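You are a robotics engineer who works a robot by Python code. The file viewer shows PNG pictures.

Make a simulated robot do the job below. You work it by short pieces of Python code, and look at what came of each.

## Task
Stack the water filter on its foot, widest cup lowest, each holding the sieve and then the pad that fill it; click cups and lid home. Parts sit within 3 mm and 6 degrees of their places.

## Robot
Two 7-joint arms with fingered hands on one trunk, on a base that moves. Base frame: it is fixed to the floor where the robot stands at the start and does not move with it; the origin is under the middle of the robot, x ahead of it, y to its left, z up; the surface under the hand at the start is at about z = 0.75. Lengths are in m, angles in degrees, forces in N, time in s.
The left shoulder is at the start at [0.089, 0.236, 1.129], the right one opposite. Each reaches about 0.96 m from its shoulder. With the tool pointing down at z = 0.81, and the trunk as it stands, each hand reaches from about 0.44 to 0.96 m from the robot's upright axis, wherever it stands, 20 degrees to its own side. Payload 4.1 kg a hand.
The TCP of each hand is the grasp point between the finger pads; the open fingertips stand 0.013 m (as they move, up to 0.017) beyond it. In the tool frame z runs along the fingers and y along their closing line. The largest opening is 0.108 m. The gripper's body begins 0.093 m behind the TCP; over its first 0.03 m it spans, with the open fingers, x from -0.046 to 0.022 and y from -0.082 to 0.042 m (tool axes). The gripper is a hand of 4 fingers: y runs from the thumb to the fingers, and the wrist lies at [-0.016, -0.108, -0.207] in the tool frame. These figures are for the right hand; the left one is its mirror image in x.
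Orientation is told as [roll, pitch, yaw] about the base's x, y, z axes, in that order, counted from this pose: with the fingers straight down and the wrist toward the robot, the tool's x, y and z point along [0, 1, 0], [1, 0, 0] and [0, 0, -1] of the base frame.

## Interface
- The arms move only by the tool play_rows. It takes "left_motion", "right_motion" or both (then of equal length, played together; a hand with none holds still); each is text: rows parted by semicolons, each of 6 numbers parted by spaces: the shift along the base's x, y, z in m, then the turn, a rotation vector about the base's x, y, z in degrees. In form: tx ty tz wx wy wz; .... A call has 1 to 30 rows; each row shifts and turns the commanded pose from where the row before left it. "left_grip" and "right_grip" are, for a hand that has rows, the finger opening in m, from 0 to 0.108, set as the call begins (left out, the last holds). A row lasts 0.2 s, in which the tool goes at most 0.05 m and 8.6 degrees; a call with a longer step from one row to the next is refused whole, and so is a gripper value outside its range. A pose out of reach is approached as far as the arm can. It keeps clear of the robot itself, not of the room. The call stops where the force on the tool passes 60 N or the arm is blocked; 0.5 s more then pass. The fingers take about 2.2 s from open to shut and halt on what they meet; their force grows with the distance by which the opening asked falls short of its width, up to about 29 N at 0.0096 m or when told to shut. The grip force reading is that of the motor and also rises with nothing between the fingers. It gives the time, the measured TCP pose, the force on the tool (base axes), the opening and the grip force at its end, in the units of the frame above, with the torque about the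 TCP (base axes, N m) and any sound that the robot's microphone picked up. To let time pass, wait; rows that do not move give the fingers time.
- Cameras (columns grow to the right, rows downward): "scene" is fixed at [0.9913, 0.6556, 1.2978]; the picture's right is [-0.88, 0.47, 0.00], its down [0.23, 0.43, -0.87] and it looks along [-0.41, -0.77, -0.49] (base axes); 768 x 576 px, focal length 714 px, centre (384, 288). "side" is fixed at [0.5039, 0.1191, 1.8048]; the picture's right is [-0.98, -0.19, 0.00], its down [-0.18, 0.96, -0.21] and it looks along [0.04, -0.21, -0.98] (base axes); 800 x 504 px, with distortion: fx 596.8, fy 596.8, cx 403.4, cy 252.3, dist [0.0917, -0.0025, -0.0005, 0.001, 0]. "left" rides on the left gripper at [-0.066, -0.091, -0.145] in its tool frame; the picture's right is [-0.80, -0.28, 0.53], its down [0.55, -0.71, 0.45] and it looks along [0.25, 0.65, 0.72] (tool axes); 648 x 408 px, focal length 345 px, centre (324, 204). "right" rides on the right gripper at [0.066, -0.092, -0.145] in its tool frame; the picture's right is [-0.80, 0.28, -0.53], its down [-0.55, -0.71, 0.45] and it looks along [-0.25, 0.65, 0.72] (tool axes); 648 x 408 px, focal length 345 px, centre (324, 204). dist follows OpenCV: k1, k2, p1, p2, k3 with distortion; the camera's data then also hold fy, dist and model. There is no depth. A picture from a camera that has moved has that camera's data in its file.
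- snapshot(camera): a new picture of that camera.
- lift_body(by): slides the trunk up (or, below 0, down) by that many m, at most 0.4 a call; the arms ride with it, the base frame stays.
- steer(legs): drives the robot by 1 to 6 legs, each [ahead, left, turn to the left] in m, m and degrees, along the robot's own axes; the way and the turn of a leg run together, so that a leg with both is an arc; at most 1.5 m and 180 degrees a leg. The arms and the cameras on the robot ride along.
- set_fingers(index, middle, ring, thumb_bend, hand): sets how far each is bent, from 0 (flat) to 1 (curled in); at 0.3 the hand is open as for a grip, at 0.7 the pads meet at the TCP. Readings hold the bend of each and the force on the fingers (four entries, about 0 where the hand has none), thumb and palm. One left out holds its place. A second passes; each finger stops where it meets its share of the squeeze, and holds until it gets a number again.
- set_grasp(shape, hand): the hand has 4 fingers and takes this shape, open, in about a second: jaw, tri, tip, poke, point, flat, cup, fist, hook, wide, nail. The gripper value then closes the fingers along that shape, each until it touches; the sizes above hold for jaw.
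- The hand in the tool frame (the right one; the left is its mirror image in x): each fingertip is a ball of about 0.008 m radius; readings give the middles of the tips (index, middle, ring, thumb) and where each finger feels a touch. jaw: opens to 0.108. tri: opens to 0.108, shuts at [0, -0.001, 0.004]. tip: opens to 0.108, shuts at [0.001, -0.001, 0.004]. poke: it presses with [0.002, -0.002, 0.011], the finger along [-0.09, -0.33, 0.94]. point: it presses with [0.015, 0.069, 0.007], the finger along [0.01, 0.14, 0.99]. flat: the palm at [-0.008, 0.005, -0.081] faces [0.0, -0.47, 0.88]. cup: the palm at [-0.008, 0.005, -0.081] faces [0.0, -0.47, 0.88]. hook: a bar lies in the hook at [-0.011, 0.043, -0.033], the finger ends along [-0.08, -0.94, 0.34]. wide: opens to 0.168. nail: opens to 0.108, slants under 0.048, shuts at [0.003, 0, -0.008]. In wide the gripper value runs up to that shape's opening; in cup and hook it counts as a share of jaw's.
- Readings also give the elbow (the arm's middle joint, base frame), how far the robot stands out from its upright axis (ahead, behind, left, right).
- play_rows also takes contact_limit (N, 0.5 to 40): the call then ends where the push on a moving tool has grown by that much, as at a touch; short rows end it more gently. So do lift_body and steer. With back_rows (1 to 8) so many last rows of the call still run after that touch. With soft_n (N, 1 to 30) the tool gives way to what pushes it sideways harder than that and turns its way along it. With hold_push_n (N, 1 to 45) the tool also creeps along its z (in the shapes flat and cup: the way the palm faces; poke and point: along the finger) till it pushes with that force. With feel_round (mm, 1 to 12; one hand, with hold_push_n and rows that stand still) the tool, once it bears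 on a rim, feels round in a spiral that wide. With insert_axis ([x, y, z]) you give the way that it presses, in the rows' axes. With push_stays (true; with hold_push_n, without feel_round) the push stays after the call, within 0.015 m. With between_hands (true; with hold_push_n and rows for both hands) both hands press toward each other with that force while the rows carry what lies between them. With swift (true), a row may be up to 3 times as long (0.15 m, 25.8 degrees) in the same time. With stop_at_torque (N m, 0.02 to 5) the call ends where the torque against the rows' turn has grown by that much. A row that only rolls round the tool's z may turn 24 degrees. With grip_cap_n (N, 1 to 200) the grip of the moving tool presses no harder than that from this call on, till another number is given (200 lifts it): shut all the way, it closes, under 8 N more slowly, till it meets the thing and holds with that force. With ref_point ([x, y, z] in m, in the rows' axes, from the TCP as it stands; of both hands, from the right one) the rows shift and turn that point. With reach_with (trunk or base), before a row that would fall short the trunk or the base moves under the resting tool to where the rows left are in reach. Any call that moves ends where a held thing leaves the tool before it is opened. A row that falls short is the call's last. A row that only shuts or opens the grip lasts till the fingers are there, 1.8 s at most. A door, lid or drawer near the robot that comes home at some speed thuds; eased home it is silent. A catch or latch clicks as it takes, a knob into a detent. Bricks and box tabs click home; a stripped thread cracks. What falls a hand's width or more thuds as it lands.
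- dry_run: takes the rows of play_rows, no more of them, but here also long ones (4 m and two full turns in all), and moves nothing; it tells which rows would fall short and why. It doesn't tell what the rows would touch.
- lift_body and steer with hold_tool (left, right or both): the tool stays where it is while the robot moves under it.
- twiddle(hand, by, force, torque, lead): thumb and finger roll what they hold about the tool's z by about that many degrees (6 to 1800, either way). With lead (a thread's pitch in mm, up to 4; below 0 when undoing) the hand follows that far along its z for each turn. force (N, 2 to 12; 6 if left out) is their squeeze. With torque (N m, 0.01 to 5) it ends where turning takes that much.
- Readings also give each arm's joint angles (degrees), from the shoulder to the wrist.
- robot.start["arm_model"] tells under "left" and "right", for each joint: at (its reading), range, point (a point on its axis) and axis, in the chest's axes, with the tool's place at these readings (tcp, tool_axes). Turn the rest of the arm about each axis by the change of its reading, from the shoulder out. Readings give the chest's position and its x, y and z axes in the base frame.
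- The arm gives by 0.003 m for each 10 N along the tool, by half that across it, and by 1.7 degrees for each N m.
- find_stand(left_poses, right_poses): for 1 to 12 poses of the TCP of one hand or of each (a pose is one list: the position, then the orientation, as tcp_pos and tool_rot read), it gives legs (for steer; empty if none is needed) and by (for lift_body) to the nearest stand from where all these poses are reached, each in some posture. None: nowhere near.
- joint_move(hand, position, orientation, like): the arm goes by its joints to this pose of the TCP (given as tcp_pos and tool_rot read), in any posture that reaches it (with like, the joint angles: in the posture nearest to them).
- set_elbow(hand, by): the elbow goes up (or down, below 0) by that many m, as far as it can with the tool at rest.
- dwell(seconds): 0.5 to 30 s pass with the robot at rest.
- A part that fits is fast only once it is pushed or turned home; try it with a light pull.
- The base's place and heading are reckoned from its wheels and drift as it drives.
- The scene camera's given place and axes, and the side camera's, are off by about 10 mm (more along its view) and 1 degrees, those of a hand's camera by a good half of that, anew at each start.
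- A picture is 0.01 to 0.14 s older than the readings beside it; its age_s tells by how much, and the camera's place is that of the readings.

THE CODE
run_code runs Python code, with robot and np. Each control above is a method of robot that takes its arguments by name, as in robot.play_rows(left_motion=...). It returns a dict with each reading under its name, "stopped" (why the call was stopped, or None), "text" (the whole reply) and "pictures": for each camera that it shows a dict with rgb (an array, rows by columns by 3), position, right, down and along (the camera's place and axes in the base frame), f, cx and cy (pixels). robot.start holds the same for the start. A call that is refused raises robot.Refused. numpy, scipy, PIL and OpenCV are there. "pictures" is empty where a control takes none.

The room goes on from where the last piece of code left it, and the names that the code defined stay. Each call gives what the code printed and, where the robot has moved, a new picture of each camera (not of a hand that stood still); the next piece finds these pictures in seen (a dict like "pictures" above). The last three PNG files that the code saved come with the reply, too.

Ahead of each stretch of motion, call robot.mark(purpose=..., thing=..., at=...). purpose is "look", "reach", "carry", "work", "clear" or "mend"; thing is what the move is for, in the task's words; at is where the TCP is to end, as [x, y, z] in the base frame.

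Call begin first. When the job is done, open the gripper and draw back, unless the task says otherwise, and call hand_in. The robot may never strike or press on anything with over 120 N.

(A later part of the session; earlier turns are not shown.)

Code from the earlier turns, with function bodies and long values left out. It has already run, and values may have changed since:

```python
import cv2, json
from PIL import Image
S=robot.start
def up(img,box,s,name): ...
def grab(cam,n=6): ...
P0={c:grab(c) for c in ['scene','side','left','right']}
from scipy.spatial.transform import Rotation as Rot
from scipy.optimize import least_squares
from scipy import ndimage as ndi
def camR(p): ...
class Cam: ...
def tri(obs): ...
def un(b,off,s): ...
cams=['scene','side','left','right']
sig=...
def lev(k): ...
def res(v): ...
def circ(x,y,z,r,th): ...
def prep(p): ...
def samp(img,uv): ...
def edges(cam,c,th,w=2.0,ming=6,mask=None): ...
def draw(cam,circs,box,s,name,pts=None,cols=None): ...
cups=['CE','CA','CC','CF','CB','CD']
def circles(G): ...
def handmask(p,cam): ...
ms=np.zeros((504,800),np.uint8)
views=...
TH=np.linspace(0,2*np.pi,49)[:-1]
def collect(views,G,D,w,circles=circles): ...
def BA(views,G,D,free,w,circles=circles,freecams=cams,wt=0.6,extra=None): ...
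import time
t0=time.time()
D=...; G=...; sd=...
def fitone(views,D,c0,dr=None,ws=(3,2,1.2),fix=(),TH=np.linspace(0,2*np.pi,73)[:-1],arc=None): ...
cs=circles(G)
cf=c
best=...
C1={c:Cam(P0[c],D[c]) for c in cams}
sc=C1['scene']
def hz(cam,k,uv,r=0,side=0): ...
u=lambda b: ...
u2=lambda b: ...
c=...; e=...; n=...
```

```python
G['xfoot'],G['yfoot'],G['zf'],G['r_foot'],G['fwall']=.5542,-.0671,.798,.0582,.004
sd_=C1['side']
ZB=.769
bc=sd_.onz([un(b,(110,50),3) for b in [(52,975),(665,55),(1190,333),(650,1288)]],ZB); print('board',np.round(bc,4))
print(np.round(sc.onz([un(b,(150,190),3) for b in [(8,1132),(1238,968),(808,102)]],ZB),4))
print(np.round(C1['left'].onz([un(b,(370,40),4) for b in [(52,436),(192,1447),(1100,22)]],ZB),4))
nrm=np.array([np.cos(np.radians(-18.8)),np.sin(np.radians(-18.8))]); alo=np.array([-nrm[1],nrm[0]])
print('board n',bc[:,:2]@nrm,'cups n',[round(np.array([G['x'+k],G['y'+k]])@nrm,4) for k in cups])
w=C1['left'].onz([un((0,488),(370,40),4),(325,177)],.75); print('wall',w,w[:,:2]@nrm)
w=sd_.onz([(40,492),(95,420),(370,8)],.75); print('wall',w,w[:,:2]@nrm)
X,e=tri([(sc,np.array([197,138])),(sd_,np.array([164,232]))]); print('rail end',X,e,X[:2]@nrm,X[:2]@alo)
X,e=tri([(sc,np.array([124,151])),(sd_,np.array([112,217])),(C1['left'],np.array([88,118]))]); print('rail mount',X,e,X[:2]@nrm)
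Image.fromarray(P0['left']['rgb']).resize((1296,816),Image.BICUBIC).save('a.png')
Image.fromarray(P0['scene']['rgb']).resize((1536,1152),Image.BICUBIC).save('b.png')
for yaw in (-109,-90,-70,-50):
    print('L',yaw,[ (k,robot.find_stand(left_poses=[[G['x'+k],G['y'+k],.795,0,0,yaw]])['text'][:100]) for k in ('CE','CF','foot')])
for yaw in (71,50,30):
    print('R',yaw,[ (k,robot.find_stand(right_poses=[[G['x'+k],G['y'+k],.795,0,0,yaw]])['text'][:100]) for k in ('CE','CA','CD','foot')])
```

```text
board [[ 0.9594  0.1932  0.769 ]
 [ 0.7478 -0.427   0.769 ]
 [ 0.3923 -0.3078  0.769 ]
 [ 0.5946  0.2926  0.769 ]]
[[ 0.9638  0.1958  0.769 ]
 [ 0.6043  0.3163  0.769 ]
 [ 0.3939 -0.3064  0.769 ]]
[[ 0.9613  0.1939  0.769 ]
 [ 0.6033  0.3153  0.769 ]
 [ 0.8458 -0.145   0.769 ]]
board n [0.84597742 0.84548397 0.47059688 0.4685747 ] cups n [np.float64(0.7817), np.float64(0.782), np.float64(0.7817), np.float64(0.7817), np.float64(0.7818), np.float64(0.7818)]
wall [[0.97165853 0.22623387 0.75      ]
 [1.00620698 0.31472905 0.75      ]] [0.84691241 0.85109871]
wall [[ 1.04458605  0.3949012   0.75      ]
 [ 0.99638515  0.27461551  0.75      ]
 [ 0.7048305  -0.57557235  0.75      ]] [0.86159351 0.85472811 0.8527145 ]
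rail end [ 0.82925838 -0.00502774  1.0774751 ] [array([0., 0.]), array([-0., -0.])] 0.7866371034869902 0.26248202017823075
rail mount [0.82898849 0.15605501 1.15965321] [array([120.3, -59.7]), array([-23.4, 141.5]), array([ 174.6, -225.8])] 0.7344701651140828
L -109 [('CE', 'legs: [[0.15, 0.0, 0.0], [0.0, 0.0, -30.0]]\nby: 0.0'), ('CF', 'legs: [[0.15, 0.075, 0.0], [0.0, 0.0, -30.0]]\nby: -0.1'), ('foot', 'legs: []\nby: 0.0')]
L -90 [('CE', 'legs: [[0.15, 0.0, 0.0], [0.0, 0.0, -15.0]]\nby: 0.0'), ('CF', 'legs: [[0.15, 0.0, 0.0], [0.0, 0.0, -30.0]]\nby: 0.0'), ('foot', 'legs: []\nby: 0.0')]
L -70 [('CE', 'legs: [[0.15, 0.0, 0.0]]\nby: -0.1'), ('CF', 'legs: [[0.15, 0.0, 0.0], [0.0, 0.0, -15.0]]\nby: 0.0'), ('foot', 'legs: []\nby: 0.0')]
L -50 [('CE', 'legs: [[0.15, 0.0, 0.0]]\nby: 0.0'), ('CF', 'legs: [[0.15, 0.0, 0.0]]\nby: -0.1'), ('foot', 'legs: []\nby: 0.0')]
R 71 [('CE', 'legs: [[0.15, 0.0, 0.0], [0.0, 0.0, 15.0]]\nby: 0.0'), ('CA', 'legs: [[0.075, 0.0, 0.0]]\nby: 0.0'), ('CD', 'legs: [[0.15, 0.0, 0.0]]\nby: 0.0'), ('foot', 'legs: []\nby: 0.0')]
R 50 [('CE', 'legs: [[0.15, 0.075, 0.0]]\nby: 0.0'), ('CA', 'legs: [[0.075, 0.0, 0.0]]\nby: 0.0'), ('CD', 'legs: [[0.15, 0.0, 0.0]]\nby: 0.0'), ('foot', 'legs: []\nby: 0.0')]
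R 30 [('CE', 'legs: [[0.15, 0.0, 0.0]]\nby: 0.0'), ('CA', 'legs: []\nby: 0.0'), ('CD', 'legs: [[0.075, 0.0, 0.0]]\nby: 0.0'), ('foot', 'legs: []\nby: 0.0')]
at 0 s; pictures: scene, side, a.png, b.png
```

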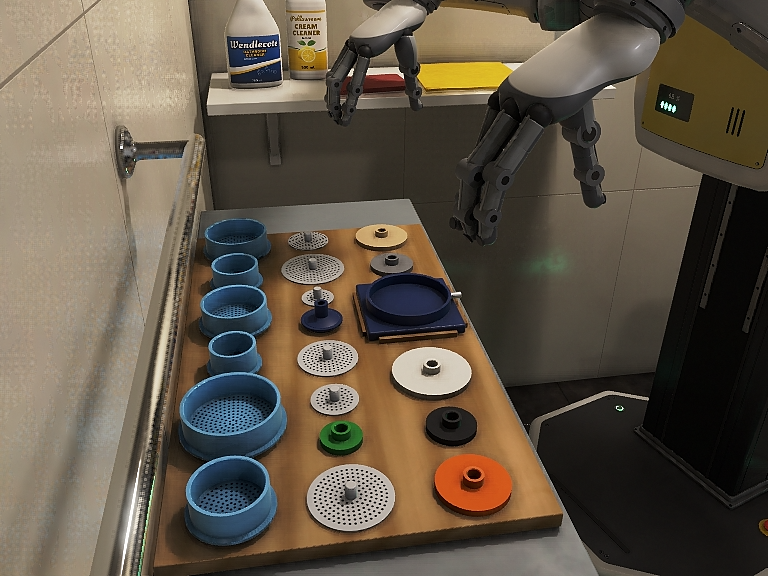

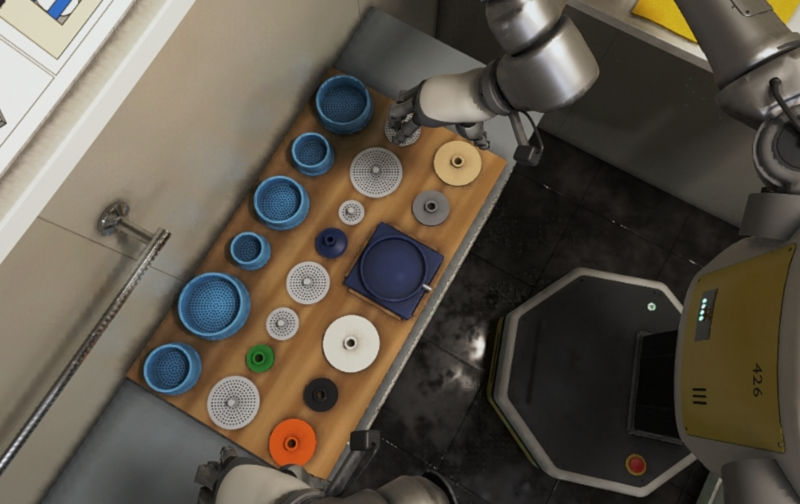

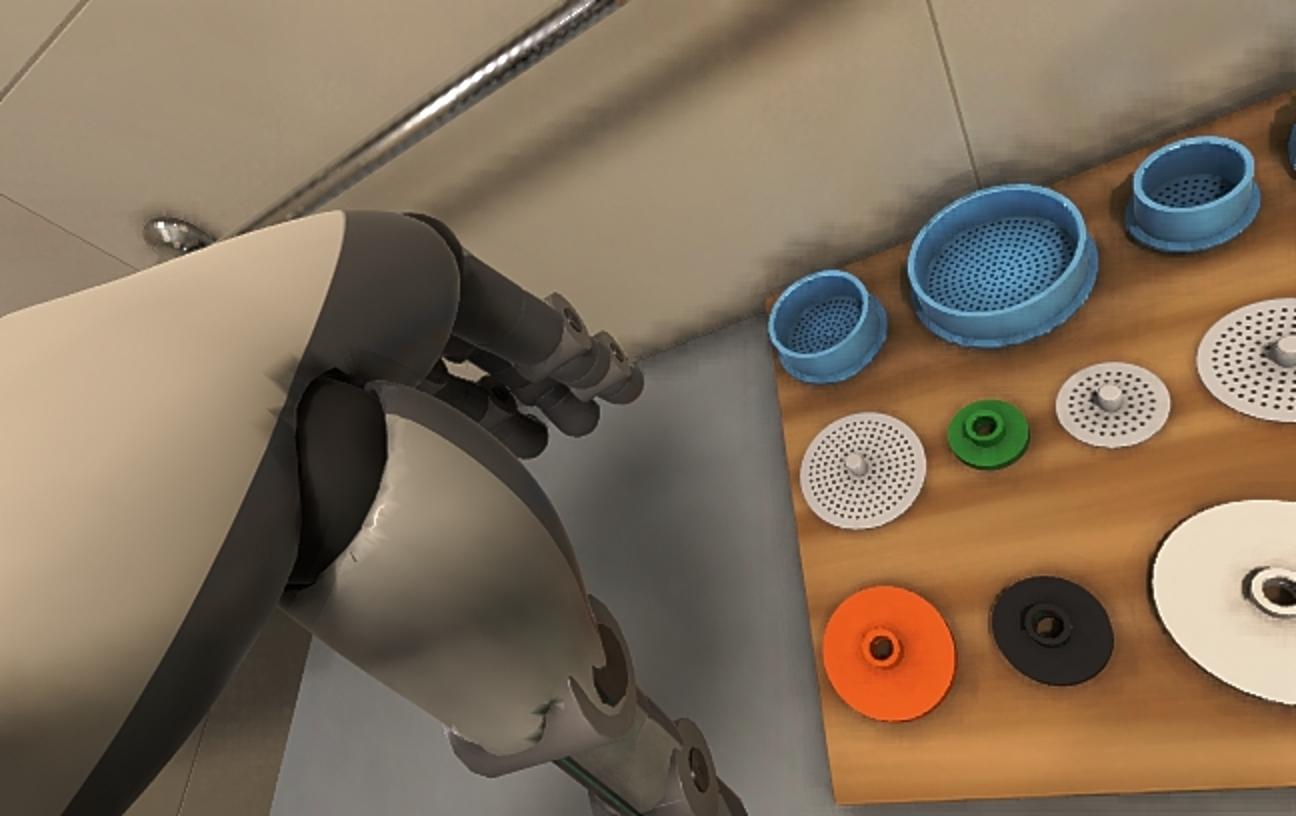

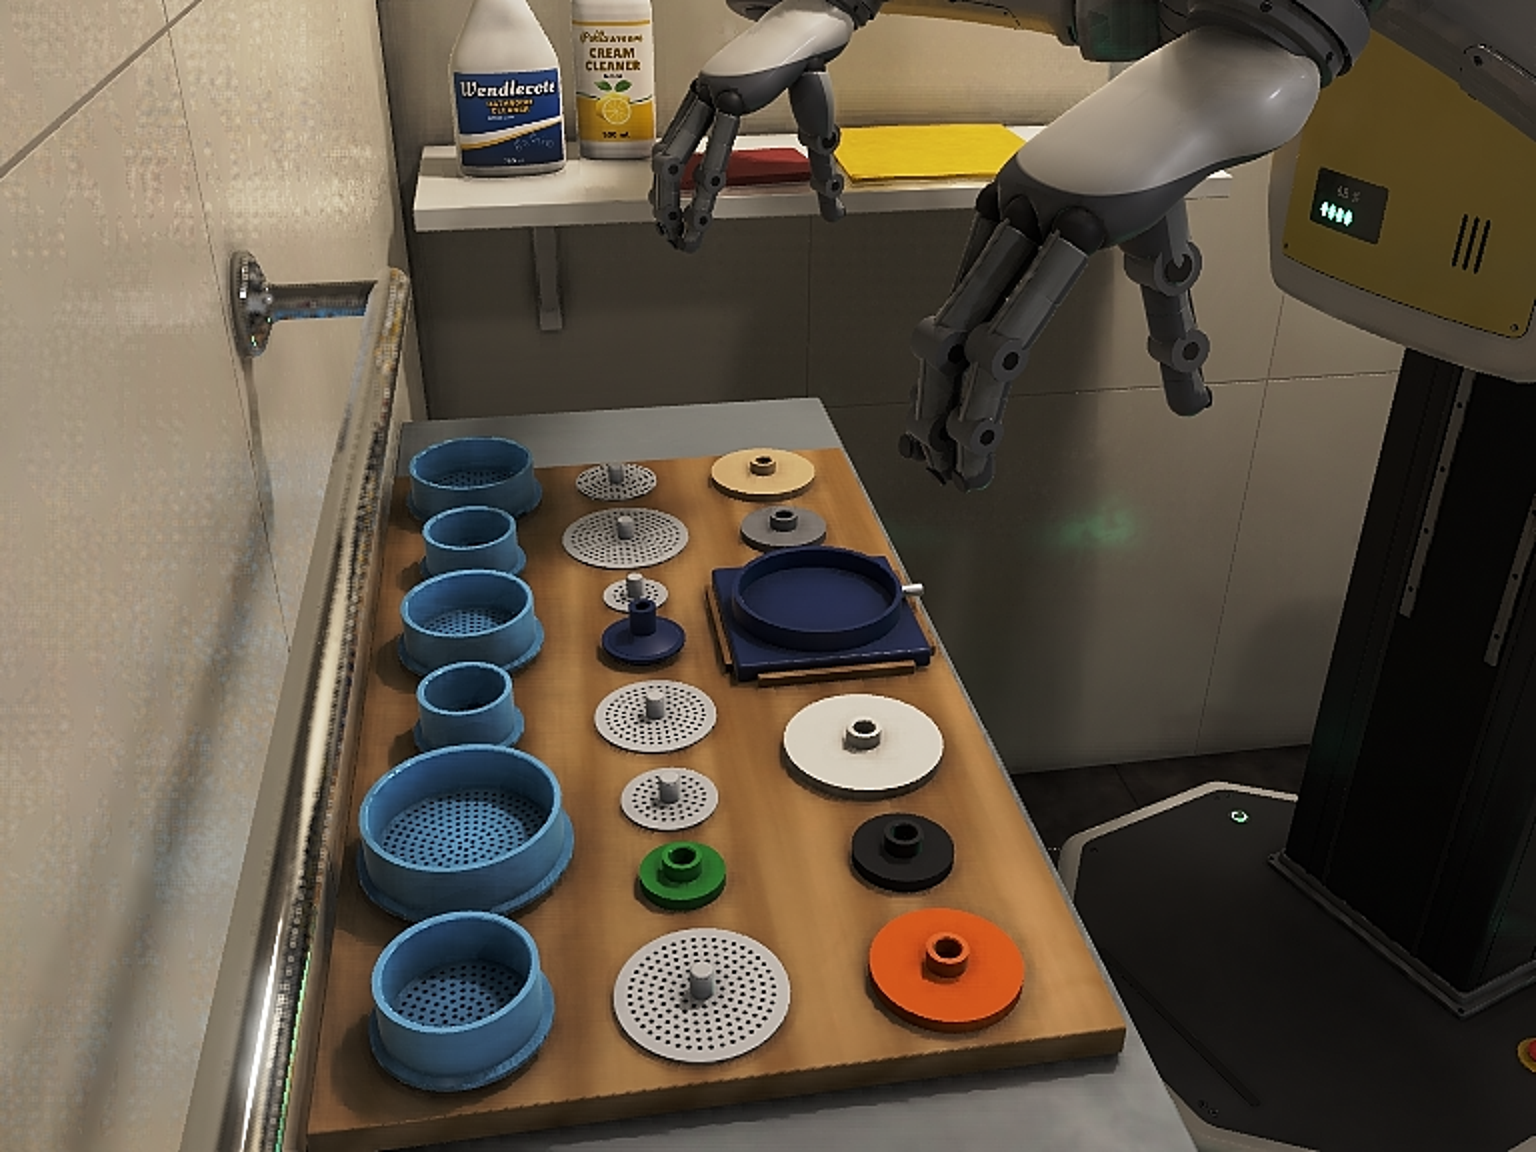

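```python
R0=np.array([[0,1,0],[1,0,0],[0,0,-1.]])
def RT(rpy): return Rot.from_euler('xyz',rpy,degrees=True).as_matrix()@R0
def RPY(R): return Rot.from_matrix(R@R0.T).as_euler('xyz',degrees=True)
def fmt(rows): return '; '.join(' '.join(f'{v:.5f}' for v in r) for r in rows)
def dry(hand,pos,rpy,st=S):
    p0=np.array(st[hand+'_tcp_pos']); Ra=RT(st[hand+'_tool_rot'])
    w=np.degrees(Rot.from_matrix(RT(rpy)@Ra.T).as_rotvec())
    return robot.dry_run(**{hand+'_motion':fmt([np.r_[(np.array(pos)-p0)/4,w/4]]*4)})
r=dry('right',[G['xCE'],G['yCE'],.795],[-25,0,60]); print(r)
for k in ('CE','CA','CC','CB','CD'):
  for rpy in ([-15,0,56],[-25,0,56],[-35,0,56],[-25,0,71]):
    print('R',k,rpy,dry('right',[G['x'+k],G['y'+k],.795],rpy)['text'][:200].replace('\n',' | '))
for k in ('CE','CF','CD'):
  for rpy in ([25,0,-94],[35,0,-94],[35,0,-109],[20,0,-70],[0,0,-19]):
    print('L',k,rpy,dry('left',[G['x'+k],G['y'+k],.795],rpy)['text'][:200].replace('\n',' | '))
# shelf on the right
X,e=tri([(sc,np.array([420,92])),(sd_,np.array([632,12]))]); print('yellow cloth corner',X,e,X[:2]@nrm,X[:2]@alo)
for z in (.9,.95,1.0):
    a=sc.onz([(208,104),(500,97)],z); b=sd_.onz([(575,0),(705,62)],z); print(z,np.round(a[:,:2]@alo,3),np.round(b[:,:2]@alo,3))
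```

```text
ws are in reach)\nright fingertips at the last pose, as now bent (base frame): [[0.868, 0.109, 0.788], [0.884, 0.101, 0.796], [0.896, 0.094, 0.808], [0.819, -0.003, 0.797]]', 'right hand would fall short': 'row 4 (row 4: joint 7 at its end (1 is at the shoulder); short by 0.084 m and 12.0 degrees; another posture of the arm reaches the last pose; with reach_with the robot looks for a place from which the rows are in reach)', 'right fingertips at the last pose, as now bent (base frame)': [[0.868, 0.109, 0.788], [0.884, 0.101, 0.796], [0.896, 0.094, 0.808], [0.819, -0.003, 0.797]], 'pictures': {}}
R CE [-15, 0, 56] right hand would fall short: row 4 (row 4: joint 7 at its end (1 is at the shoulder); short by 0.106 m and 13.0 degrees; another posture of the arm reaches the last pose; with reach_with the robot loo
R CE [-25, 0, 56] right hand would fall short: row 4 (row 4: joint 7 at its end (1 is at the shoulder); short by 0.066 m and 8.0 degrees; another posture of the arm reaches the last pose; with reach_with the robot look
R CE [-35, 0, 56] right hand would fall short: row 4 (row 4: joint 7 at its end (1 is at the shoulder); short by 0.019 m and 3.0 degrees; another posture of the arm reaches the last pose; with reach_with the robot look
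R CE [-25, 0, 71] right hand would fall short: row 4 (row 4: joint 7 at its end (1 is at the shoulder); short by 0.12 m and 19.0 degrees; another posture of the arm reaches the last pose; with reach_with the robot look
R CA [-15, 0, 56] right hand would fall short: row 3, 4 (row 3: joint 7 at its end (1 is at the shoulder); short by 0.045 m and 8.0 degrees; another posture of the arm reaches the last pose; with reach_with the robot l
R CA [-25, 0, 56] every row is in reach | right fingertips at the last pose, as now bent (base frame): [[0.734, -0.298, 0.788], [0.749, -0.307, 0.796], [0.761, -0.315, 0.808], [0.678, -0.407, 0.797]]
R CA [-35, 0, 56] every row is in reach | right fingertips at the last pose, as now bent (base frame): [[0.735, -0.299, 0.787], [0.749, -0.307, 0.798], [0.759, -0.314, 0.812], [0.677, -0.407, 0.798]]
R CA [-25, 0, 71] every row is in reach | right fingertips at the last pose, as now bent (base frame): [[0.719, -0.293, 0.788], [0.736, -0.297, 0.796], [0.75, -0.302, 0.808], [0.693, -0.413, 0.797]]
R CC [-15, 0, 56] right hand would fall short: row 4 (row 4: joint 7 at its end (1 is at the shoulder); short by 0.083 m and 14.0 degrees; another posture of the arm reaches the last pose; with reach_with the robot loo
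R CC [-25, 0, 56] every row is in reach | right fingertips at the last pose, as now bent (base frame): [[0.804, -0.093, 0.788], [0.819, -0.102, 0.796], [0.831, -0.11, 0.808], [0.747, -0.202, 0.797]]
R CC [-35, 0, 56] every row is in reach | right fingertips at the last pose, as now bent (base frame): [[0.805, -0.094, 0.787], [0.819, -0.102, 0.798], [0.829, -0.109, 0.812], [0.747, -0.202, 0.798]]
R CC [-25, 0, 71] every row is in reach | right fingertips at the last pose, as now bent (base frame): [[0.789, -0.087, 0.788], [0.806, -0.092, 0.796], [0.819, -0.097, 0.808], [0.762, -0.207, 0.797]]
R CB [-15, 0, 56] right hand would fall short: row 3, 4 (row 3: joint 7 at its end (1 is at the shoulder); short by 0.016 m and 3.0 degrees; another posture of the arm reaches the last pose; with reach_with the robot l
R CB [-25, 0, 56] every row is in reach | right fingertips at the last pose, as now bent (base frame): [[0.77, -0.193, 0.788], [0.785, -0.202, 0.796], [0.797, -0.21, 0.808], [0.713, -0.302, 0.797]]
R CB [-35, 0, 56] every row is in reach | right fingertips at the last pose, as now bent (base frame): [[0.771, -0.194, 0.787], [0.785, -0.202, 0.798], [0.795, -0.209, 0.812], [0.713, -0.302, 0.798]]
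R CB [-25, 0, 71] every row is in reach | right fingertips at the last pose, as now bent (base frame): [[0.755, -0.187, 0.788], [0.772, -0.192, 0.796], [0.785, -0.197, 0.808], [0.728, -0.307, 0.797]]
R CD [-15, 0, 56] right hand would fall short: row 4 (row 4: joint 7 at its end (1 is at the shoulder); short by 0.085 m and 13.0 degrees; another posture of the arm reaches the last pose; with reach_with the robot loo
R CD [-25, 0, 56] right hand would fall short: row 4 (row 4: joint 7 at its end (1 is at the shoulder); short by 0.038 m and 6.0 degrees; another posture of the arm reaches the last pose; with reach_with the robot look
R CD [-35, 0, 56] every row is in reach | right fingertips at the last pose, as now bent (base frame): [[0.837, 0.002, 0.787], [0.851, -0.006, 0.798], [0.861, -0.013, 0.812], [0.779, -0.106, 0.798]]
R CD [-25, 0, 71] every row is in reach | right fingertips at the last pose, as now bent (base frame): [[0.821, 0.008, 0.788], [0.838, 0.003, 0.796], [0.852, -0.001, 0.808], [0.795, -0.112, 0.797]]
L CE [25, 0, -94] every row is in reach | left fingertips at the last pose, as now bent (base frame): [[0.832, -0.007, 0.789], [0.849, -0.009, 0.797], [0.864, -0.01, 0.808], [0.854, 0.114, 0.797]]
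L CE [35, 0, -94] every row is in reach | left fingertips at the last pose, as now bent (base frame): [[0.833, -0.007, 0.788], [0.849, -0.009, 0.799], [0.861, -0.01, 0.813], [0.854, 0.114, 0.799]]
L CE [35, 0, -109] every row is in reach | left fingertips at the last pose, as now bent (base frame): [[0.818, -0.002, 0.788], [0.832, -0.008, 0.799], [0.844, -0.012, 0.813], [0.869, 0.109, 0.799]]
L CE [20, 0, -70] every row is in reach | left fingertips at the last pose, as now bent (base frame): [[0.857, -0.006, 0.79], [0.874, -0.001, 0.796], [0.889, 0.004, 0.806], [0.829, 0.113, 0.797]]
L CE [0, 0, -19] every row is in reach | left fingertips at the last pose, as now bent (base frame): [[0.897, 0.025, 0.792], [0.905, 0.043, 0.792], [0.91, 0.06, 0.797], [0.787, 0.08, 0.794]]
L CF [25, 0, -94] left hand would fall short: row 4 (row 4: the arm is stretched; short by 0.011 m and 3.0 degrees; the last pose is in reach with the trunk moved by -0.1 m; with reach_with the robot looks for a place 
L CF [35, 0, -94] every row is in reach | left fingertips at the last pose, as now bent (base frame): [[0.872, 0.108, 0.788], [0.888, 0.105, 0.799], [0.9, 0.105, 0.813], [0.893, 0.228, 0.799]]
L CF [35, 0, -109] left hand would fall short: row 4 (row 4: the arm is stretched; short by 0.015 m and 4.0 degrees; the last pose is in reach with the trunk moved by -0.15 m; with reach_with the robot looks for a place
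L CF [20, 0, -70] every row is in reach | left fingertips at the last pose, as now bent (base frame): [[0.896, 0.108, 0.79], [0.913, 0.113, 0.796], [0.927, 0.119, 0.806], [0.867, 0.228, 0.797]]
L CF [0, 0, -19] every row is in reach | left fingertips at the last pose, as now bent (base frame): [[0.936, 0.14, 0.792], [0.943, 0.157, 0.792], [0.949, 0.174, 0.797], [0.826, 0.194, 0.794]]
L CD [25, 0, -94] every row is in reach | left fingertips at the last pose, as now bent (base frame): [[0.796, -0.112, 0.789], [0.814, -0.114, 0.797], [0.828, -0.115, 0.808], [0.818, 0.009, 0.797]]
L CD [35, 0, -94] every row is in reach | left fingertips at the last pose, as now bent (base frame): [[0.798, -0.112, 0.788], [0.813, -0.114, 0.799], [0.826, -0.115, 0.813], [0.818, 0.009, 0.799]]
L CD [35, 0, -109] every row is in reach | left fingertips at the last pose, as now bent (base frame): [[0.782, -0.107, 0.788], [0.797, -0.113, 0.799], [0.809, -0.117, 0.813], [0.833, 0.004, 0.799]]
L CD [20, 0, -70] every row is in reach | left fingertips at the last pose, as now bent (base frame): [[0.821, -0.111, 0.79], [0.838, -0.106, 0.796], [0.853, -0.1, 0.806], [0.793, 0.009, 0.797]]
L CD [0, 0, -19] every row is in reach | left fingertips at the last pose, as now bent (base frame): [[0.862, -0.079, 0.792], [0.869, -0.062, 0.792], [0.875, -0.045, 0.797], [0.752, -0.025, 0.794]]
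yellow cloth corner [ 0.25735126 -0.53141679  0.92693406] [array([2.8, 0.6]), array([-2.4, -2.5])] 0.4148787780667723 -0.420129825079538
0.9 [-0.497 -0.463] [-0.414 -0.413]
0.95 [-0.316 -0.286] [-0.377 -0.376]
1.0 [-0.134 -0.109] [-0.339 -0.338]
at 0 s; pictures: scene, side
```

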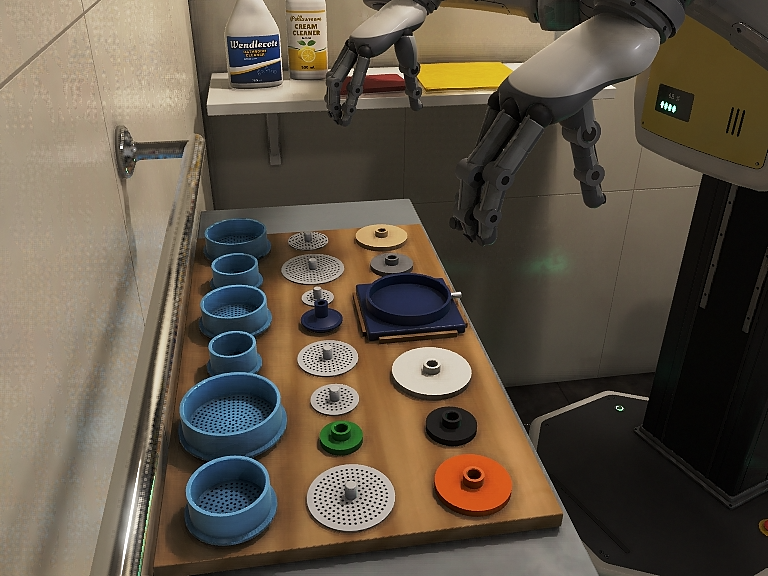

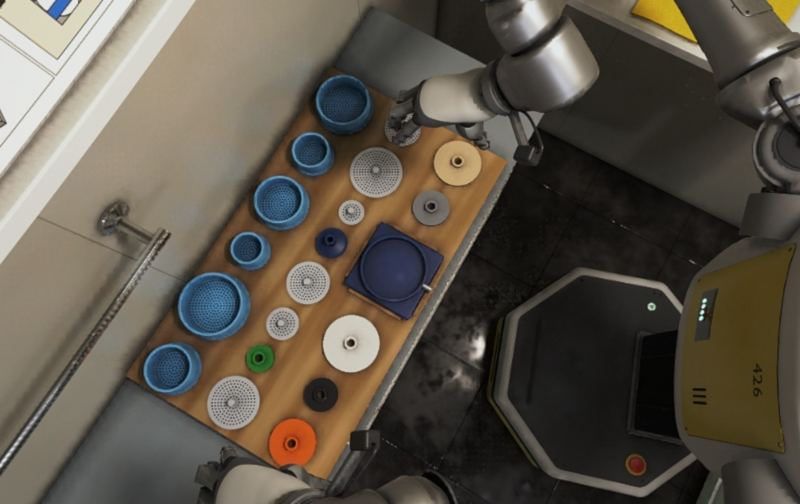

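```python
AM=S['arm_model']
def chest(st): return np.array(st['chest position']),np.array(st['chest axes']).T
def FK(hand,q,st=S):
    m=AM[hand]; T=np.eye(4); pts=[]
    for i in range(7):
        a=np.array(m['axis'][i]); a/=np.linalg.norm(a); p=np.array(m['point'][i])
        pts.append(T[:3,:3]@p+T[:3,3])
        Ri=Rot.from_rotvec(a*np.radians(q[i]-m['at'][i])).as_matrix(); Ti=np.eye(4); Ti[:3,:3]=Ri; Ti[:3,3]=p-Ri@p; T=T@Ti
    c,A=chest(st)
    return c+A@(T[:3,:3]@m['tcp']+T[:3,3]), A@T[:3,:3]@np.array(m['tool_axes']).T, c+np.array(pts)@A.T
def IK(hand,pos,R,q0,st=S):
    rg=np.array(AM[hand]['range']); q0=np.array(q0,float)
    def f(q):
        p,Rr,_=FK(hand,q,st); return np.r_[(p-pos)*1000,np.degrees(Rot.from_matrix(Rr@R.T).as_rotvec())*3,(q-q0)*.02]
    s=least_squares(f,np.clip(q0,rg[:,0]+1.1,rg[:,1]-1.1),bounds=(rg[:,0]+1,rg[:,1]-1)); return s.x,np.linalg.norm(s.fun[:6])
print(FK('left',S['left_joint angles'])[0],S['left_tcp_pos'])
def na(p): p=np.atleast_2d(p); return np.c_[p[:,:2]@nrm,p[:,:2]@alo,p[:,2]]
def raild(P):
    q=na(P); da=np.maximum(0,.255-q[:,1]); return np.sqrt((q[:,0]-.787)**2+(q[:,2]-1.077)**2+da**2)-.012
def check(hand,k,rpy,gap,dz=0,z=.794):
    R=RT(rpy); pos=np.array([G['x'+k],G['y'+k],z+dz]); sx=1 if hand=='right' else -1
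    q,e=IK(hand,pos,R,S[hand+'_joint angles']); _,_,pts=FK(hand,q)
    W=pts[5]; ax=(pts[6]-W)/np.linalg.norm(pts[6]-W)
    hs=np.array([W+ax*t for t in (-.03,0,.04,.08)]+[W+(pts[3]-W)*t for t in (.1,.2,.4)])
    y=gap/2+.008
    tips=np.array([[.009*sx,y,.004],[-.01*sx,y,.004],[-.028*sx,y,0],[-.007*sx,-y,.002]])
    kn=np.array([[.014*sx,y+.004,-.025],[-.036*sx,y+.004,-.03],[-.04*sx,y-.005,-.06],[-.04*sx,.03,-.1],[-.04*sx,-.07,-.13]])
    T=pos+tips@R.T; K=pos+kn@R.T
    nb=min((np.linalg.norm(T[:,:2]-[G['x'+o],G['y'+o]],axis=1)-(.053-.005*i)-.008).min() for i,o in enumerate(cups) if o!=k)
    print(hand,k,rpy,'ik %.1f'%e,np.round(q),'wall: tips %.0f knuckle %.0f wrist %.0f'%((.851-na(T)[:,0].max()-.008)*1e3,(.851-na(K)[:,0].max()-.011)*1e3,(.851-na(hs)[:,0].max()-.05)*1e3),'rail %.0f'%((raild(hs).min()-.05)*1e3),'nb %.0f'%(nb*1e3),'tip z',np.round(T[:,2]*1e3))
for rpy in ([10,0,-70],[10,0,-80],[15,0,-80],[15,0,-90],[20,0,-80],[20,0,-94],[25,0,-94]):
    check('left','CE',rpy,.120); check('left','CE',rpy,.106,dz=.05)
for rpy in ([15,0,-60],[20,0,-70],[20,0,-80],[25,0,-80]): check('left','CF',rpy,.088)
for rpy in ([-10,0,30],[-15,0,40],[-20,0,45],[-20,0,56]):
    check('right','CA',rpy,.108); check('right','CC',rpy,.098)
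```

```text
[0.62393921 0.24459876 1.06840269] [0.6286, 0.245, 1.0636]
left CE [10, 0, -70] ik 0.1 [ 70.  16. -42.  42.  74. -60. -48.] wall: tips -3 knuckle -10 wrist 64 rail 54 nb 27 tip z [788. 792. 799. 793.]
left CE [10, 0, -70] ik 0.1 [ 71.  19. -41.  47.  73. -64. -43.] wall: tips 2 knuckle -6 wrist 64 rail 28 nb 30 tip z [838. 842. 849. 843.]
left CE [10, 0, -80] ik 2.0 [ 78.  12. -44.  22.  87. -63. -71.] wall: tips 4 knuckle -3 wrist 59 rail 43 nb 18 tip z [788. 792. 799. 793.]
left CE [10, 0, -80] ik 0.2 [ 76.  15. -37.  33.  79. -69. -62.] wall: tips 8 knuckle 1 wrist 56 rail 18 nb 22 tip z [838. 842. 849. 843.]
left CE [15, 0, -80] ik 0.1 [ 69.  16. -40.  42.  75. -61. -61.] wall: tips 5 knuckle -0 wrist 67 rail 57 nb 18 tip z [788. 793. 801. 794.]
left CE [15, 0, -80] ik 0.1 [ 71.  19. -39.  48.  75. -65. -56.] wall: tips 8 knuckle 3 wrist 67 rail 32 nb 22 tip z [838. 843. 851. 844.]
left CE [15, 0, -90] ik 2.3 [ 77.  12. -41.  22.  88. -65. -83.] wall: tips 14 knuckle 10 wrist 62 rail 45 nb 10 tip z [788. 793. 801. 794.]
left CE [15, 0, -90] ik 0.2 [ 76.  15. -35.  33.  80. -70. -75.] wall: tips 16 knuckle 12 wrist 59 rail 20 nb 16 tip z [838. 843. 851. 844.]
left CE [20, 0, -80] ik 0.1 [ 66.  20. -44.  52.  72. -57. -55.] wall: tips 6 knuckle 3 wrist 78 rail 73 nb 18 tip z [787. 794. 804. 795.]
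left CE [20, 0, -80] ik 0.0 [ 68.  22. -43.  57.  72. -61. -51.] wall: tips 9 knuckle 6 wrist 78 rail 44 nb 22 tip z [837. 844. 854. 845.]
left CE [20, 0, -94] ik 0.2 [ 71.  14. -35.  35.  80. -66. -83.] wall: tips 19 knuckle 17 wrist 67 rail 54 nb 8 tip z [787. 794. 804. 795.]
left CE [20, 0, -94] ik 0.1 [ 72.  17. -35.  43.  79. -69. -76.] wall: tips 20 knuckle 19 wrist 67 rail 31 nb 15 tip z [837. 844. 854. 845.]
left CE [25, 0, -94] ik 0.1 [ 66.  18. -37.  48.  77. -61. -78.] wall: tips 19 knuckle 21 wrist 79 rail 73 nb 8 tip z [787. 795. 806. 795.]
left CE [25, 0, -94] ik 0.1 [ 67.  21. -37.  53.  77. -65. -73.] wall: tips 21 knuckle 22 wrist 79 rail 46 nb 15 tip z [837. 845. 856. 845.]
left CF [15, 0, -60] ik 0.1 [ 69.  23. -43.  39.  73. -54. -48.] wall: tips 4 knuckle -2 wrist 79 rail 75 nb 27 tip z [788. 793. 801. 794.]
left CF [20, 0, -70] ik 0.1 [ 68.  23. -40.  40.  75. -55. -61.] wall: tips 8 knuckle 5 wrist 83 rail 81 nb 20 tip z [787. 794. 804. 795.]
left CF [20, 0, -80] ik 3.1 [ 75.  19. -41.  22.  89. -59. -85.] wall: tips 13 knuckle 11 wrist 81 rail 77 nb 13 tip z [787. 794. 804. 795.]
left CF [25, 0, -80] ik 0.1 [ 67.  23. -36.  40.  77. -57. -76.] wall: tips 14 knuckle 14 wrist 89 rail 88 nb 14 tip z [787. 795. 806. 795.]
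right CA [-10, 0, 30] ik 11.0 [  89.   67. -117.   81.  -91.   16. -171.] wall: tips -1 knuckle -8 wrist 76 rail 362 nb 27 tip z [788. 792. 799. 793.]
right CC [-10, 0, 30] ik 0.1 [  67.   42.  -65.   67. -116.   50. -171.] wall: tips 3 knuckle -5 wrist 66 rail 174 nb 25 tip z [788. 792. 799. 793.]
right CA [-15, 0, 40] ik 16.1 [ 100.   61. -138.   83.  -90.    2. -171.] wall: tips 6 knuckle 1 wrist 85 rail 365 nb 19 tip z [788. 793. 801. 794.]
right CC [-15, 0, 40] ik 3.4 [  90.   43. -110.   67.  -91.   23. -171.] wall: tips 9 knuckle 4 wrist 72 rail 177 nb 17 tip z [788. 793. 801. 794.]
right CA [-20, 0, 45] ik 0.1 [ 106.   54. -143.   85. -147.   -1. -112.] wall: tips 10 knuckle 8 wrist 76 rail 367 nb 15 tip z [787. 794. 804. 795.]
right CC [-20, 0, 45] ik 2.1 [  94.   41. -118.   69.  -92.   18. -171.] wall: tips 12 knuckle 10 wrist 78 rail 179 nb 14 tip z [787. 794. 804. 795.]
right CA [-20, 0, 56] ik 0.0 [ 104.   57. -139.   85. -163.   -8. -108.] wall: tips 19 knuckle 18 wrist 67 rail 375 nb 9 tip z [787. 794. 804. 795.]
right CC [-20, 0, 56] ik 18.3 [ 100.   38. -132.   72.  -90.    4. -171.] wall: tips 21 knuckle 20 wrist 87 rail 193 nb 9 tip z [787. 794. 804. 795.]
at 0 s; pictures: none, as the robot has not moved
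```

```python
for rpy in ([0,0,31],[0,0,41],[0,0,50],[-8,0,45]):
    check('left','CE',rpy,.120); check('left','CE',rpy,.106,dz=.05); check('left','CF',rpy,.088)
    for k in ('CE','CF'): print('   ',k,dry('left',[G['x'+k],G['y'+k],.795],rpy)['text'][:150].split('\n')[0])
for rpy in ([0,0,-65],[0,0,-75],[0,0,-85]):
    for k,g in (('CE',.12),('CA',.108),('CC',.098),('CB',.078),('CD',.068)):
        check('right',k,rpy,g); print('   ',k,dry('right',[G['x'+k],G['y'+k],.795],rpy)['text'][:150].split('\n')[0])
```

```text
left CE [0, 0, 31] ik 0.0 [ 73.  10. -67.  44.  35. -76.  84.] wall: tips 11 knuckle 1 wrist 71 rail 51 nb 10 tip z [790. 790. 794. 792.]
left CE [0, 0, 31] ik 0.0 [ 75.  13. -64.  50.  36. -81.  83.] wall: tips 15 knuckle 6 wrist 71 rail 29 nb 13 tip z [840. 840. 844. 842.]
left CF [0, 0, 31] ik 0.1 [ 72.  17. -66.  38.  39. -67.  74.] wall: tips 21 knuckle 12 wrist 71 rail 50 nb 33 tip z [790. 790. 794. 792.]
    CE every row is in reach
    CF every row is in reach
left CE [0, 0, 41] ik 0.1 [ 76.   6. -71.  35.  39. -77.  91.] wall: tips 19 knuckle 10 wrist 64 rail 41 nb 3 tip z [790. 790. 794. 792.]
left CE [0, 0, 41] ik 0.0 [ 78.   9. -67.  41.  38. -84.  90.] wall: tips 23 knuckle 14 wrist 64 rail 18 nb 9 tip z [840. 840. 844. 842.]
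left CF [0, 0, 41] ik 0.1 [ 77.  12. -76.  27.  48. -67.  82.] wall: tips 27 knuckle 18 wrist 64 rail 36 nb 25 tip z [790. 790. 794. 792.]
    CE every row is in reach
    CF every row is in reach
left CE [0, 0, 50] ik 1.1 [  85.   -0. -104.   22.   75.  -72.   98.] wall: tips 28 knuckle 19 wrist 58 rail 34 nb 1 tip z [790. 790. 794. 792.]
left CE [0, 0, 50] ik 0.1 [ 83.   4. -74.  29.  46. -83.  96.] wall: tips 31 knuckle 22 wrist 56 rail 9 nb 8 tip z [840. 840. 844. 842.]
left CF [0, 0, 50] ik 4.9 [  84.    8. -114.   21.   85.  -62.   91.] wall: tips 34 knuckle 25 wrist 63 rail 29 nb 18 tip z [790. 790. 794. 792.]
    CE every row is in reach
    CF left hand would fall short: row 4 (row 4: the arm is stretched; short by 0.007 m and 1.0 degrees; the last pose is in reach with the trunk moved by -0
left CE [-8, 0, 45] ik 0.0 [ 71.  10. -65.  47.  31. -79. 101.] wall: tips 23 knuckle 17 wrist 78 rail 59 nb 2 tip z [791. 789. 790. 791.]
left CE [-8, 0, 45] ik 0.0 [ 74.  13. -62.  51.  32. -85. 100.] wall: tips 26 knuckle 20 wrist 78 rail 37 nb 8 tip z [841. 839. 840. 841.]
left CF [-8, 0, 45] ik 0.0 [ 70.  18. -63.  41.  34. -71.  92.] wall: tips 30 knuckle 24 wrist 78 rail 57 nb 21 tip z [791. 789. 790. 791.]
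    CE every row is in reach
    CF every row is in reach
right CE [0, 0, -65] ik 51.2 [  86.   -6.  -40.    7. -163.   73.  -83.] wall: tips 8 knuckle -2 wrist 114 rail 100 nb 14 tip z [790. 790. 794. 792.]
    CE right hand would fall short: row 4 (row 4: joint 5 at its end (1 is at the shoulder); short by 0.069 m and 9.0 degrees; no clear posture reaches the l
right CA [0, 0, -65] ik 0.0 [  57.   50.  -48.   78. -145.   99.  -86.] wall: tips 12 knuckle 2 wrist 72 rail 242 nb 45 tip z [790. 790. 794. 792.]
    CA every row is in reach
right CC [0, 0, -65] ik 0.0 [  72.   22.  -52.   49. -151.   99.  -83.] wall: tips 15 knuckle 6 wrist 73 rail 71 nb 8 tip z [790. 790. 794. 792.]
    CC every row is in reach
right CB [0, 0, -65] ik 0.0 [  64.   36.  -51.   67. -148.  101.  -83.] wall: tips 22 knuckle 13 wrist 73 rail 144 nb 3 tip z [790. 790. 794. 792.]
    CB every row is in reach
right CD [0, 0, -65] ik 4.3 [  85.   -0.  -40.    7. -163.   82.  -89.] wall: tips 26 knuckle 16 wrist 76 rail 59 nb 1 tip z [790. 790. 794. 792.]
    CD right hand would fall short: row 4 (row 4: the arm is stretched; short by 0.006 m and 1.0 degrees; another posture of the arm reaches the last pose; w
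right CE [0, 0, -75] ik 62.0 [  87.   -6.  -38.    7. -163.   77.  -75.] wall: tips 16 knuckle 7 wrist 117 rail 99 nb 5 tip z [790. 790. 794. 792.]
    CE right hand would fall short: row 4 (row 4: joint 5 at its end (1 is at the shoulder); short by 0.081 m and 12.0 degrees; no clear posture reaches the 
right CA [0, 0, -75] ik 0.0 [  58.   47.  -48.   74. -145.  104.  -79.] wall: tips 19 knuckle 10 wrist 66 rail 222 nb 34 tip z [790. 790. 794. 792.]
    CA every row is in reach
right CC [0, 0, -75] ik 0.0 [  74.   18.  -51.   41. -151.  101.  -77.] wall: tips 22 knuckle 13 wrist 66 rail 52 nb 3 tip z [790. 790. 794. 792.]
    CC every row is in reach
right CB [0, 0, -75] ik 0.0 [  66.   34.  -51.   62. -148.  105.  -76.] wall: tips 28 knuckle 18 wrist 66 rail 123 nb 0 tip z [790. 790. 794. 792.]
    CB every row is in reach
right CD [0, 0, -75] ik 15.5 [  85.   -1.  -39.    7. -163.   85.  -81.] wall: tips 30 knuckle 21 wrist 80 rail 58 nb -1 tip z [790. 790. 794. 792.]
    CD right hand would fall short: row 4 (row 4: joint 4 at its end (1 is at the shoulder); short by 0.02 m and 4.0 degrees; the last pose is in reach with 
right CE [0, 0, -85] ik 72.7 [  87.   -6.  -36.    7. -163.   79.  -67.] wall: tips 26 knuckle 16 wrist 119 rail 95 nb 1 tip z [790. 790. 794. 792.]
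    CE right hand would fall short: row 4 (row 4: the arm is stretched; short by 0.095 m and 17.0 degrees; no clear posture reaches the last pose from here; 
right CA [0, 0, -85] ik 0.0 [  60.   44.  -48.   69. -145.  108.  -72.] wall: tips 28 knuckle 19 wrist 58 rail 204 nb 24 tip z [790. 790. 794. 792.]
    CA every row is in reach
right CC [0, 0, -85] ik 0.1 [  77.   14.  -50.   30. -152.  102.  -72.] wall: tips 30 knuckle 21 wrist 58 rail 33 nb 1 tip z [790. 790. 794. 792.]
    CC every row is in reach
right CB [0, 0, -85] ik 0.0 [  67.   31.  -50.   55. -148.  109.  -70.] wall: tips 34 knuckle 25 wrist 58 rail 104 nb 1 tip z [790. 790. 794. 792.]
    CB every row is in reach
right CD [0, 0, -85] ik 26.5 [  85.   -0.  -38.    7. -163.   88.  -73.] wall: tips 36 knuckle 27 wrist 83 rail 54 nb 1 tip z [790. 790. 794. 792.]
    CD right hand would fall short: row 4 (row 4: the arm is stretched; short by 0.034 m and 7.0 degrees; no clear posture reaches the last pose from here; i
at 0 s; pictures: scene, side
```

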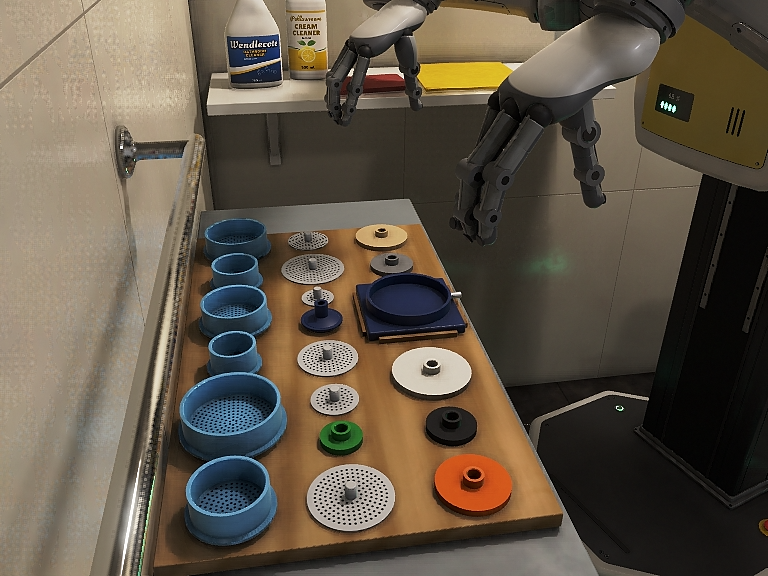

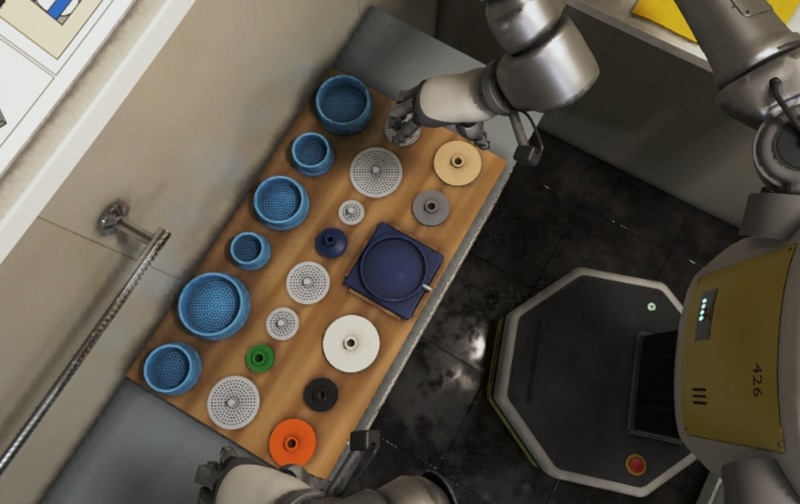

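```python
from scipy.spatial.transform import Slerp
st=dict(S); LOG=[]
def upd(r,show=None):
    global st
    st={**st,**{k:v for k,v in r.items() if k!='pictures'}}
    for k in ('sound','sounds','heard'):
        if k not in r: st.pop(k,None)
    LOG.append(r.get('text',''))
    if show: rep(show,r)
    return r
def rep(h,r=None):
    r=r or st
    known=set(S.keys())
    ex={k:v for k,v in r.items() if k not in known and 'touch' not in k}
    print(f"t={r['time']} {h} pos={r[h+'_tcp_pos']} rot={r[h+'_tool_rot']} F={r[h+'_force']} M={r[h+'_moment']} gap={r[h+'_finger_gap']} gf={r[h+'_finger_force']} ff={r[h+'_finger forces']} stop={r['stopped']}",ex if ex else '')
def pose(h): return np.array(st[h+'_tcp_pos'],float),RT(st[h+'_tool_rot'])
def plan(p0,Ra,wps,v=.04,w=7.,blend=.04,ramp=2.,N=None):
    P=[np.array(p0,float)]+[np.array(x[0],float) for x in wps]
    Rs=[Ra]
    for x in wps: Rs.append(Rs[-1] if x[1] is None else (RT(x[1]) if np.ndim(x[1])==1 else x[1]))
    n=len(P)-1; sl=Slerp(np.arange(n+1),Rot.from_matrix(np.array(Rs)))
    vs=[(x[2] if len(x)>2 else v) for x in wps]
    us=np.linspace(0,n,n*200+1); pos=np.array([np.interp(us,np.arange(n+1),np.array(P)[:,i]) for i in range(3)]).T
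    for i in range(1,n):
        a=min(.5,blend/max(np.linalg.norm(P[i]-P[i-1]),1e-6)); b=min(.5,blend/max(np.linalg.norm(P[i+1]-P[i]),1e-6))
        A=P[i]+(P[i-1]-P[i])*a; B=P[i]+(P[i+1]-P[i])*b; m=(us>i-a)&(us<i+b)
        t=np.where(us[m]<i,(us[m]-i+a)/a*.5,.5+(us[m]-i)/b*.5)[:,None]; pos[m]=(1-t)**2*A+2*t*(1-t)*P[i]+t*t*B
    rr=sl(us); da=np.degrees((rr[1:]*rr[:-1].inv()).magnitude()); dp=np.linalg.norm(np.diff(pos,axis=0),axis=1)
    vv=ndi.gaussian_filter1d(1/np.array(vs)[np.minimum((us[:-1]+1e-9).astype(int),n-1)],20,mode='nearest')
    c=np.r_[0,np.cumsum(np.maximum(dp*vv,da/w)+1e-9)]
    if N is None: N=max(2,int(np.ceil(c[-1]+ramp)))
    k=np.arange(N)+.5; sp=np.minimum(1,np.minimum(k,N-k)/max(ramp,1e-6)); s=np.r_[0,np.cumsum(sp)]/sp.sum()*c[-1]
    u=np.clip(np.interp(s,c,us),0,n); pp=np.array([np.interp(u,us,pos[:,i]) for i in range(3)]).T; r=sl(u)
    return np.c_[np.diff(pp,axis=0),np.degrees((r[1:]*r[:-1].inv()).as_rotvec())]
def go(h,wps,grip=None,show=True,v=.04,w=7.,blend=.04,ramp=2.,N=None,still=0,**kw):
    rows=plan(*pose(h),wps,v,w,blend,ramp,N)
    if still: rows=np.r_[rows,np.zeros((still,6))]
    assert len(rows)<=30,len(rows)
    a={h+'_motion':fmt(rows)}
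    d=robot.dry_run(**a)
    if 'every row is in reach' not in d['text']:
        print('DRY:',d['text'][:400]); raise RuntimeError('out of reach')
    if grip is not None:a[h+'_grip']=grip
    return upd(robot.play_rows(**a,**kw),h if show else None)
def go2(wl,wr,gl=None,gr=None,show=True,v=.04,blend=.04,**kw):
    N=max(len(plan(*pose('left'),wl,v=v,blend=blend)),len(plan(*pose('right'),wr,v=v,blend=blend))); assert N<=30,N
    a=dict(left_motion=fmt(plan(*pose('left'),wl,v=v,blend=blend,N=N)),right_motion=fmt(plan(*pose('right'),wr,v=v,blend=blend,N=N)))
    d=robot.dry_run(**a)
    if 'fall short' in d['text']:
        print('DRY:',d['text'][:600]); raise RuntimeError('out of reach')
    if gl is not None:a['left_grip']=gl
    if gr is not None:a['right_grip']=gr
    r=upd(robot.play_rows(**a,**kw))
    if show: rep('left',r); rep('right',r)
    return r
def rel(h,d,n=1,grip=None,show=True,still=0,**kw):
    d=np.r_[d,np.zeros(6-len(d))]
    a={h+'_motion':fmt([d/n]*n+[np.zeros(6)]*still)}
    if grip is not None:a[h+'_grip']=grip
    return upd(robot.play_rows(**a,**kw),h if show else None)
def mark(p,t,at): robot.mark(purpose=p,thing=t,at=[float(round(x,4)) for x in at])
hov=np.array([.795,.055,.865])
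mark('reach','widest cup',hov)
upd(robot.set_grasp(shape='wide',hand='left'),'left'); print(st['left_fingertips'])
r=go('left',[(hov,[0,0,35])],grip=.122)
print(r['text'])
```

```text
t=0.9 left pos=[0.6289, 0.2453, 1.0638] rot=[-0.1, 0.1, -0.1] F=[0.2, 0.0, 0.8] M=[-0.02, 0.01, 0.01] gap=0.1631 gf=0.1 ff=[0.0, 0.1, 0.0, 0.1, 0.0, 0.1] stop=None 
[[-0.0091, 0.0913, -0.0189], [0.0097, 0.0898, -0.0173], [0.0276, 0.0882, -0.0189], [0.0103, -0.0886, -0.0163]]
t=4.1 left pos=[0.7948, 0.0536, 0.8653] rot=[0.4, -0.3, 34.9] F=[0.3, 0.0, -0.1] M=[-0.01, -0.02, -0.01] gap=0.122 gf=0.1 ff=[0.0, 0.0, 0.1, 0.0, 0.0, 0.0] stop=None {"left joints allow a turn about the tool's z of": [120.0, -40.0]}
time: 4.1
left_tcp_pos: [0.7948, 0.0536, 0.8653]
left_tool_rot: [0.4, -0.3, 34.9]
left_force: [0.3, 0.0, -0.1]
left_moment: [-0.01, -0.02, -0.01]
left_finger_gap: 0.122
left_finger_force: 0.1
left_shape: wide
left_bend: [0.28, 0.27, 0.26, 0.14]
left_finger forces: [0.0, 0.0, 0.1, 0.0, 0.0, 0.0]
left_fingertips: [[-0.0085, 0.0673, 0.0001], [0.0097, 0.0684, 0.0017], [0.0283, 0.07, -0.0044], [0.0077, -0.0682, -0.0012]]
left_joint angles: [71.8, 19.0, -61.4, 70.0, 33.3, -96.2, 92.4]
left_elbow: [0.4603, 0.25, 1.0285]
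right_tcp_pos: [0.5149, -0.2246, 1.0057]
right_tool_rot: [0.1, 0.1, 0.0]
right_force: [-0.3, 0.2, 0.0]
right_moment: [-0.02, 0.02, -0.02]
right_finger_gap: 0.1074
right_finger_force: 0.0
right_shape: jaw
right_bend: [0.3, 0.3, 0.3, 0.3]
right_finger forces: [0.1, 0.0, 0.0, 0.1, 0.0, 0.0]
right_fingertips: [[0.0092, 0.0611, 0.0039], [-0.01, 0.0618, 0.0041], [-0.0274, 0.0623, 0.0003], [-0.007, -0.0611, 0.0014]]
right_joint angles: [62.0, 71.1, -34.0, 126.5, -111.3, 94.1, -117.6]
right_elbow: [0.3119, -0.5428, 1.1326]
left joints allow a turn about the tool's z of: [120.0, -40.0]
trunk travel left (down, up): [-0.625, 0.315]
robot x, y, heading: [0.0021, -0.0007, -0.3]
stands out: [0.867, 0.289, 0.326, 0.626]
chest position: [0.0053, -0.0028, 1.1184]
chest axes: [[1.0, -0.0001, -0.0046], [0.0001, 1.0, 0.0013], [0.0046, -0.0013, 1.0]]
at 4 s; pictures: scene, left, side
```

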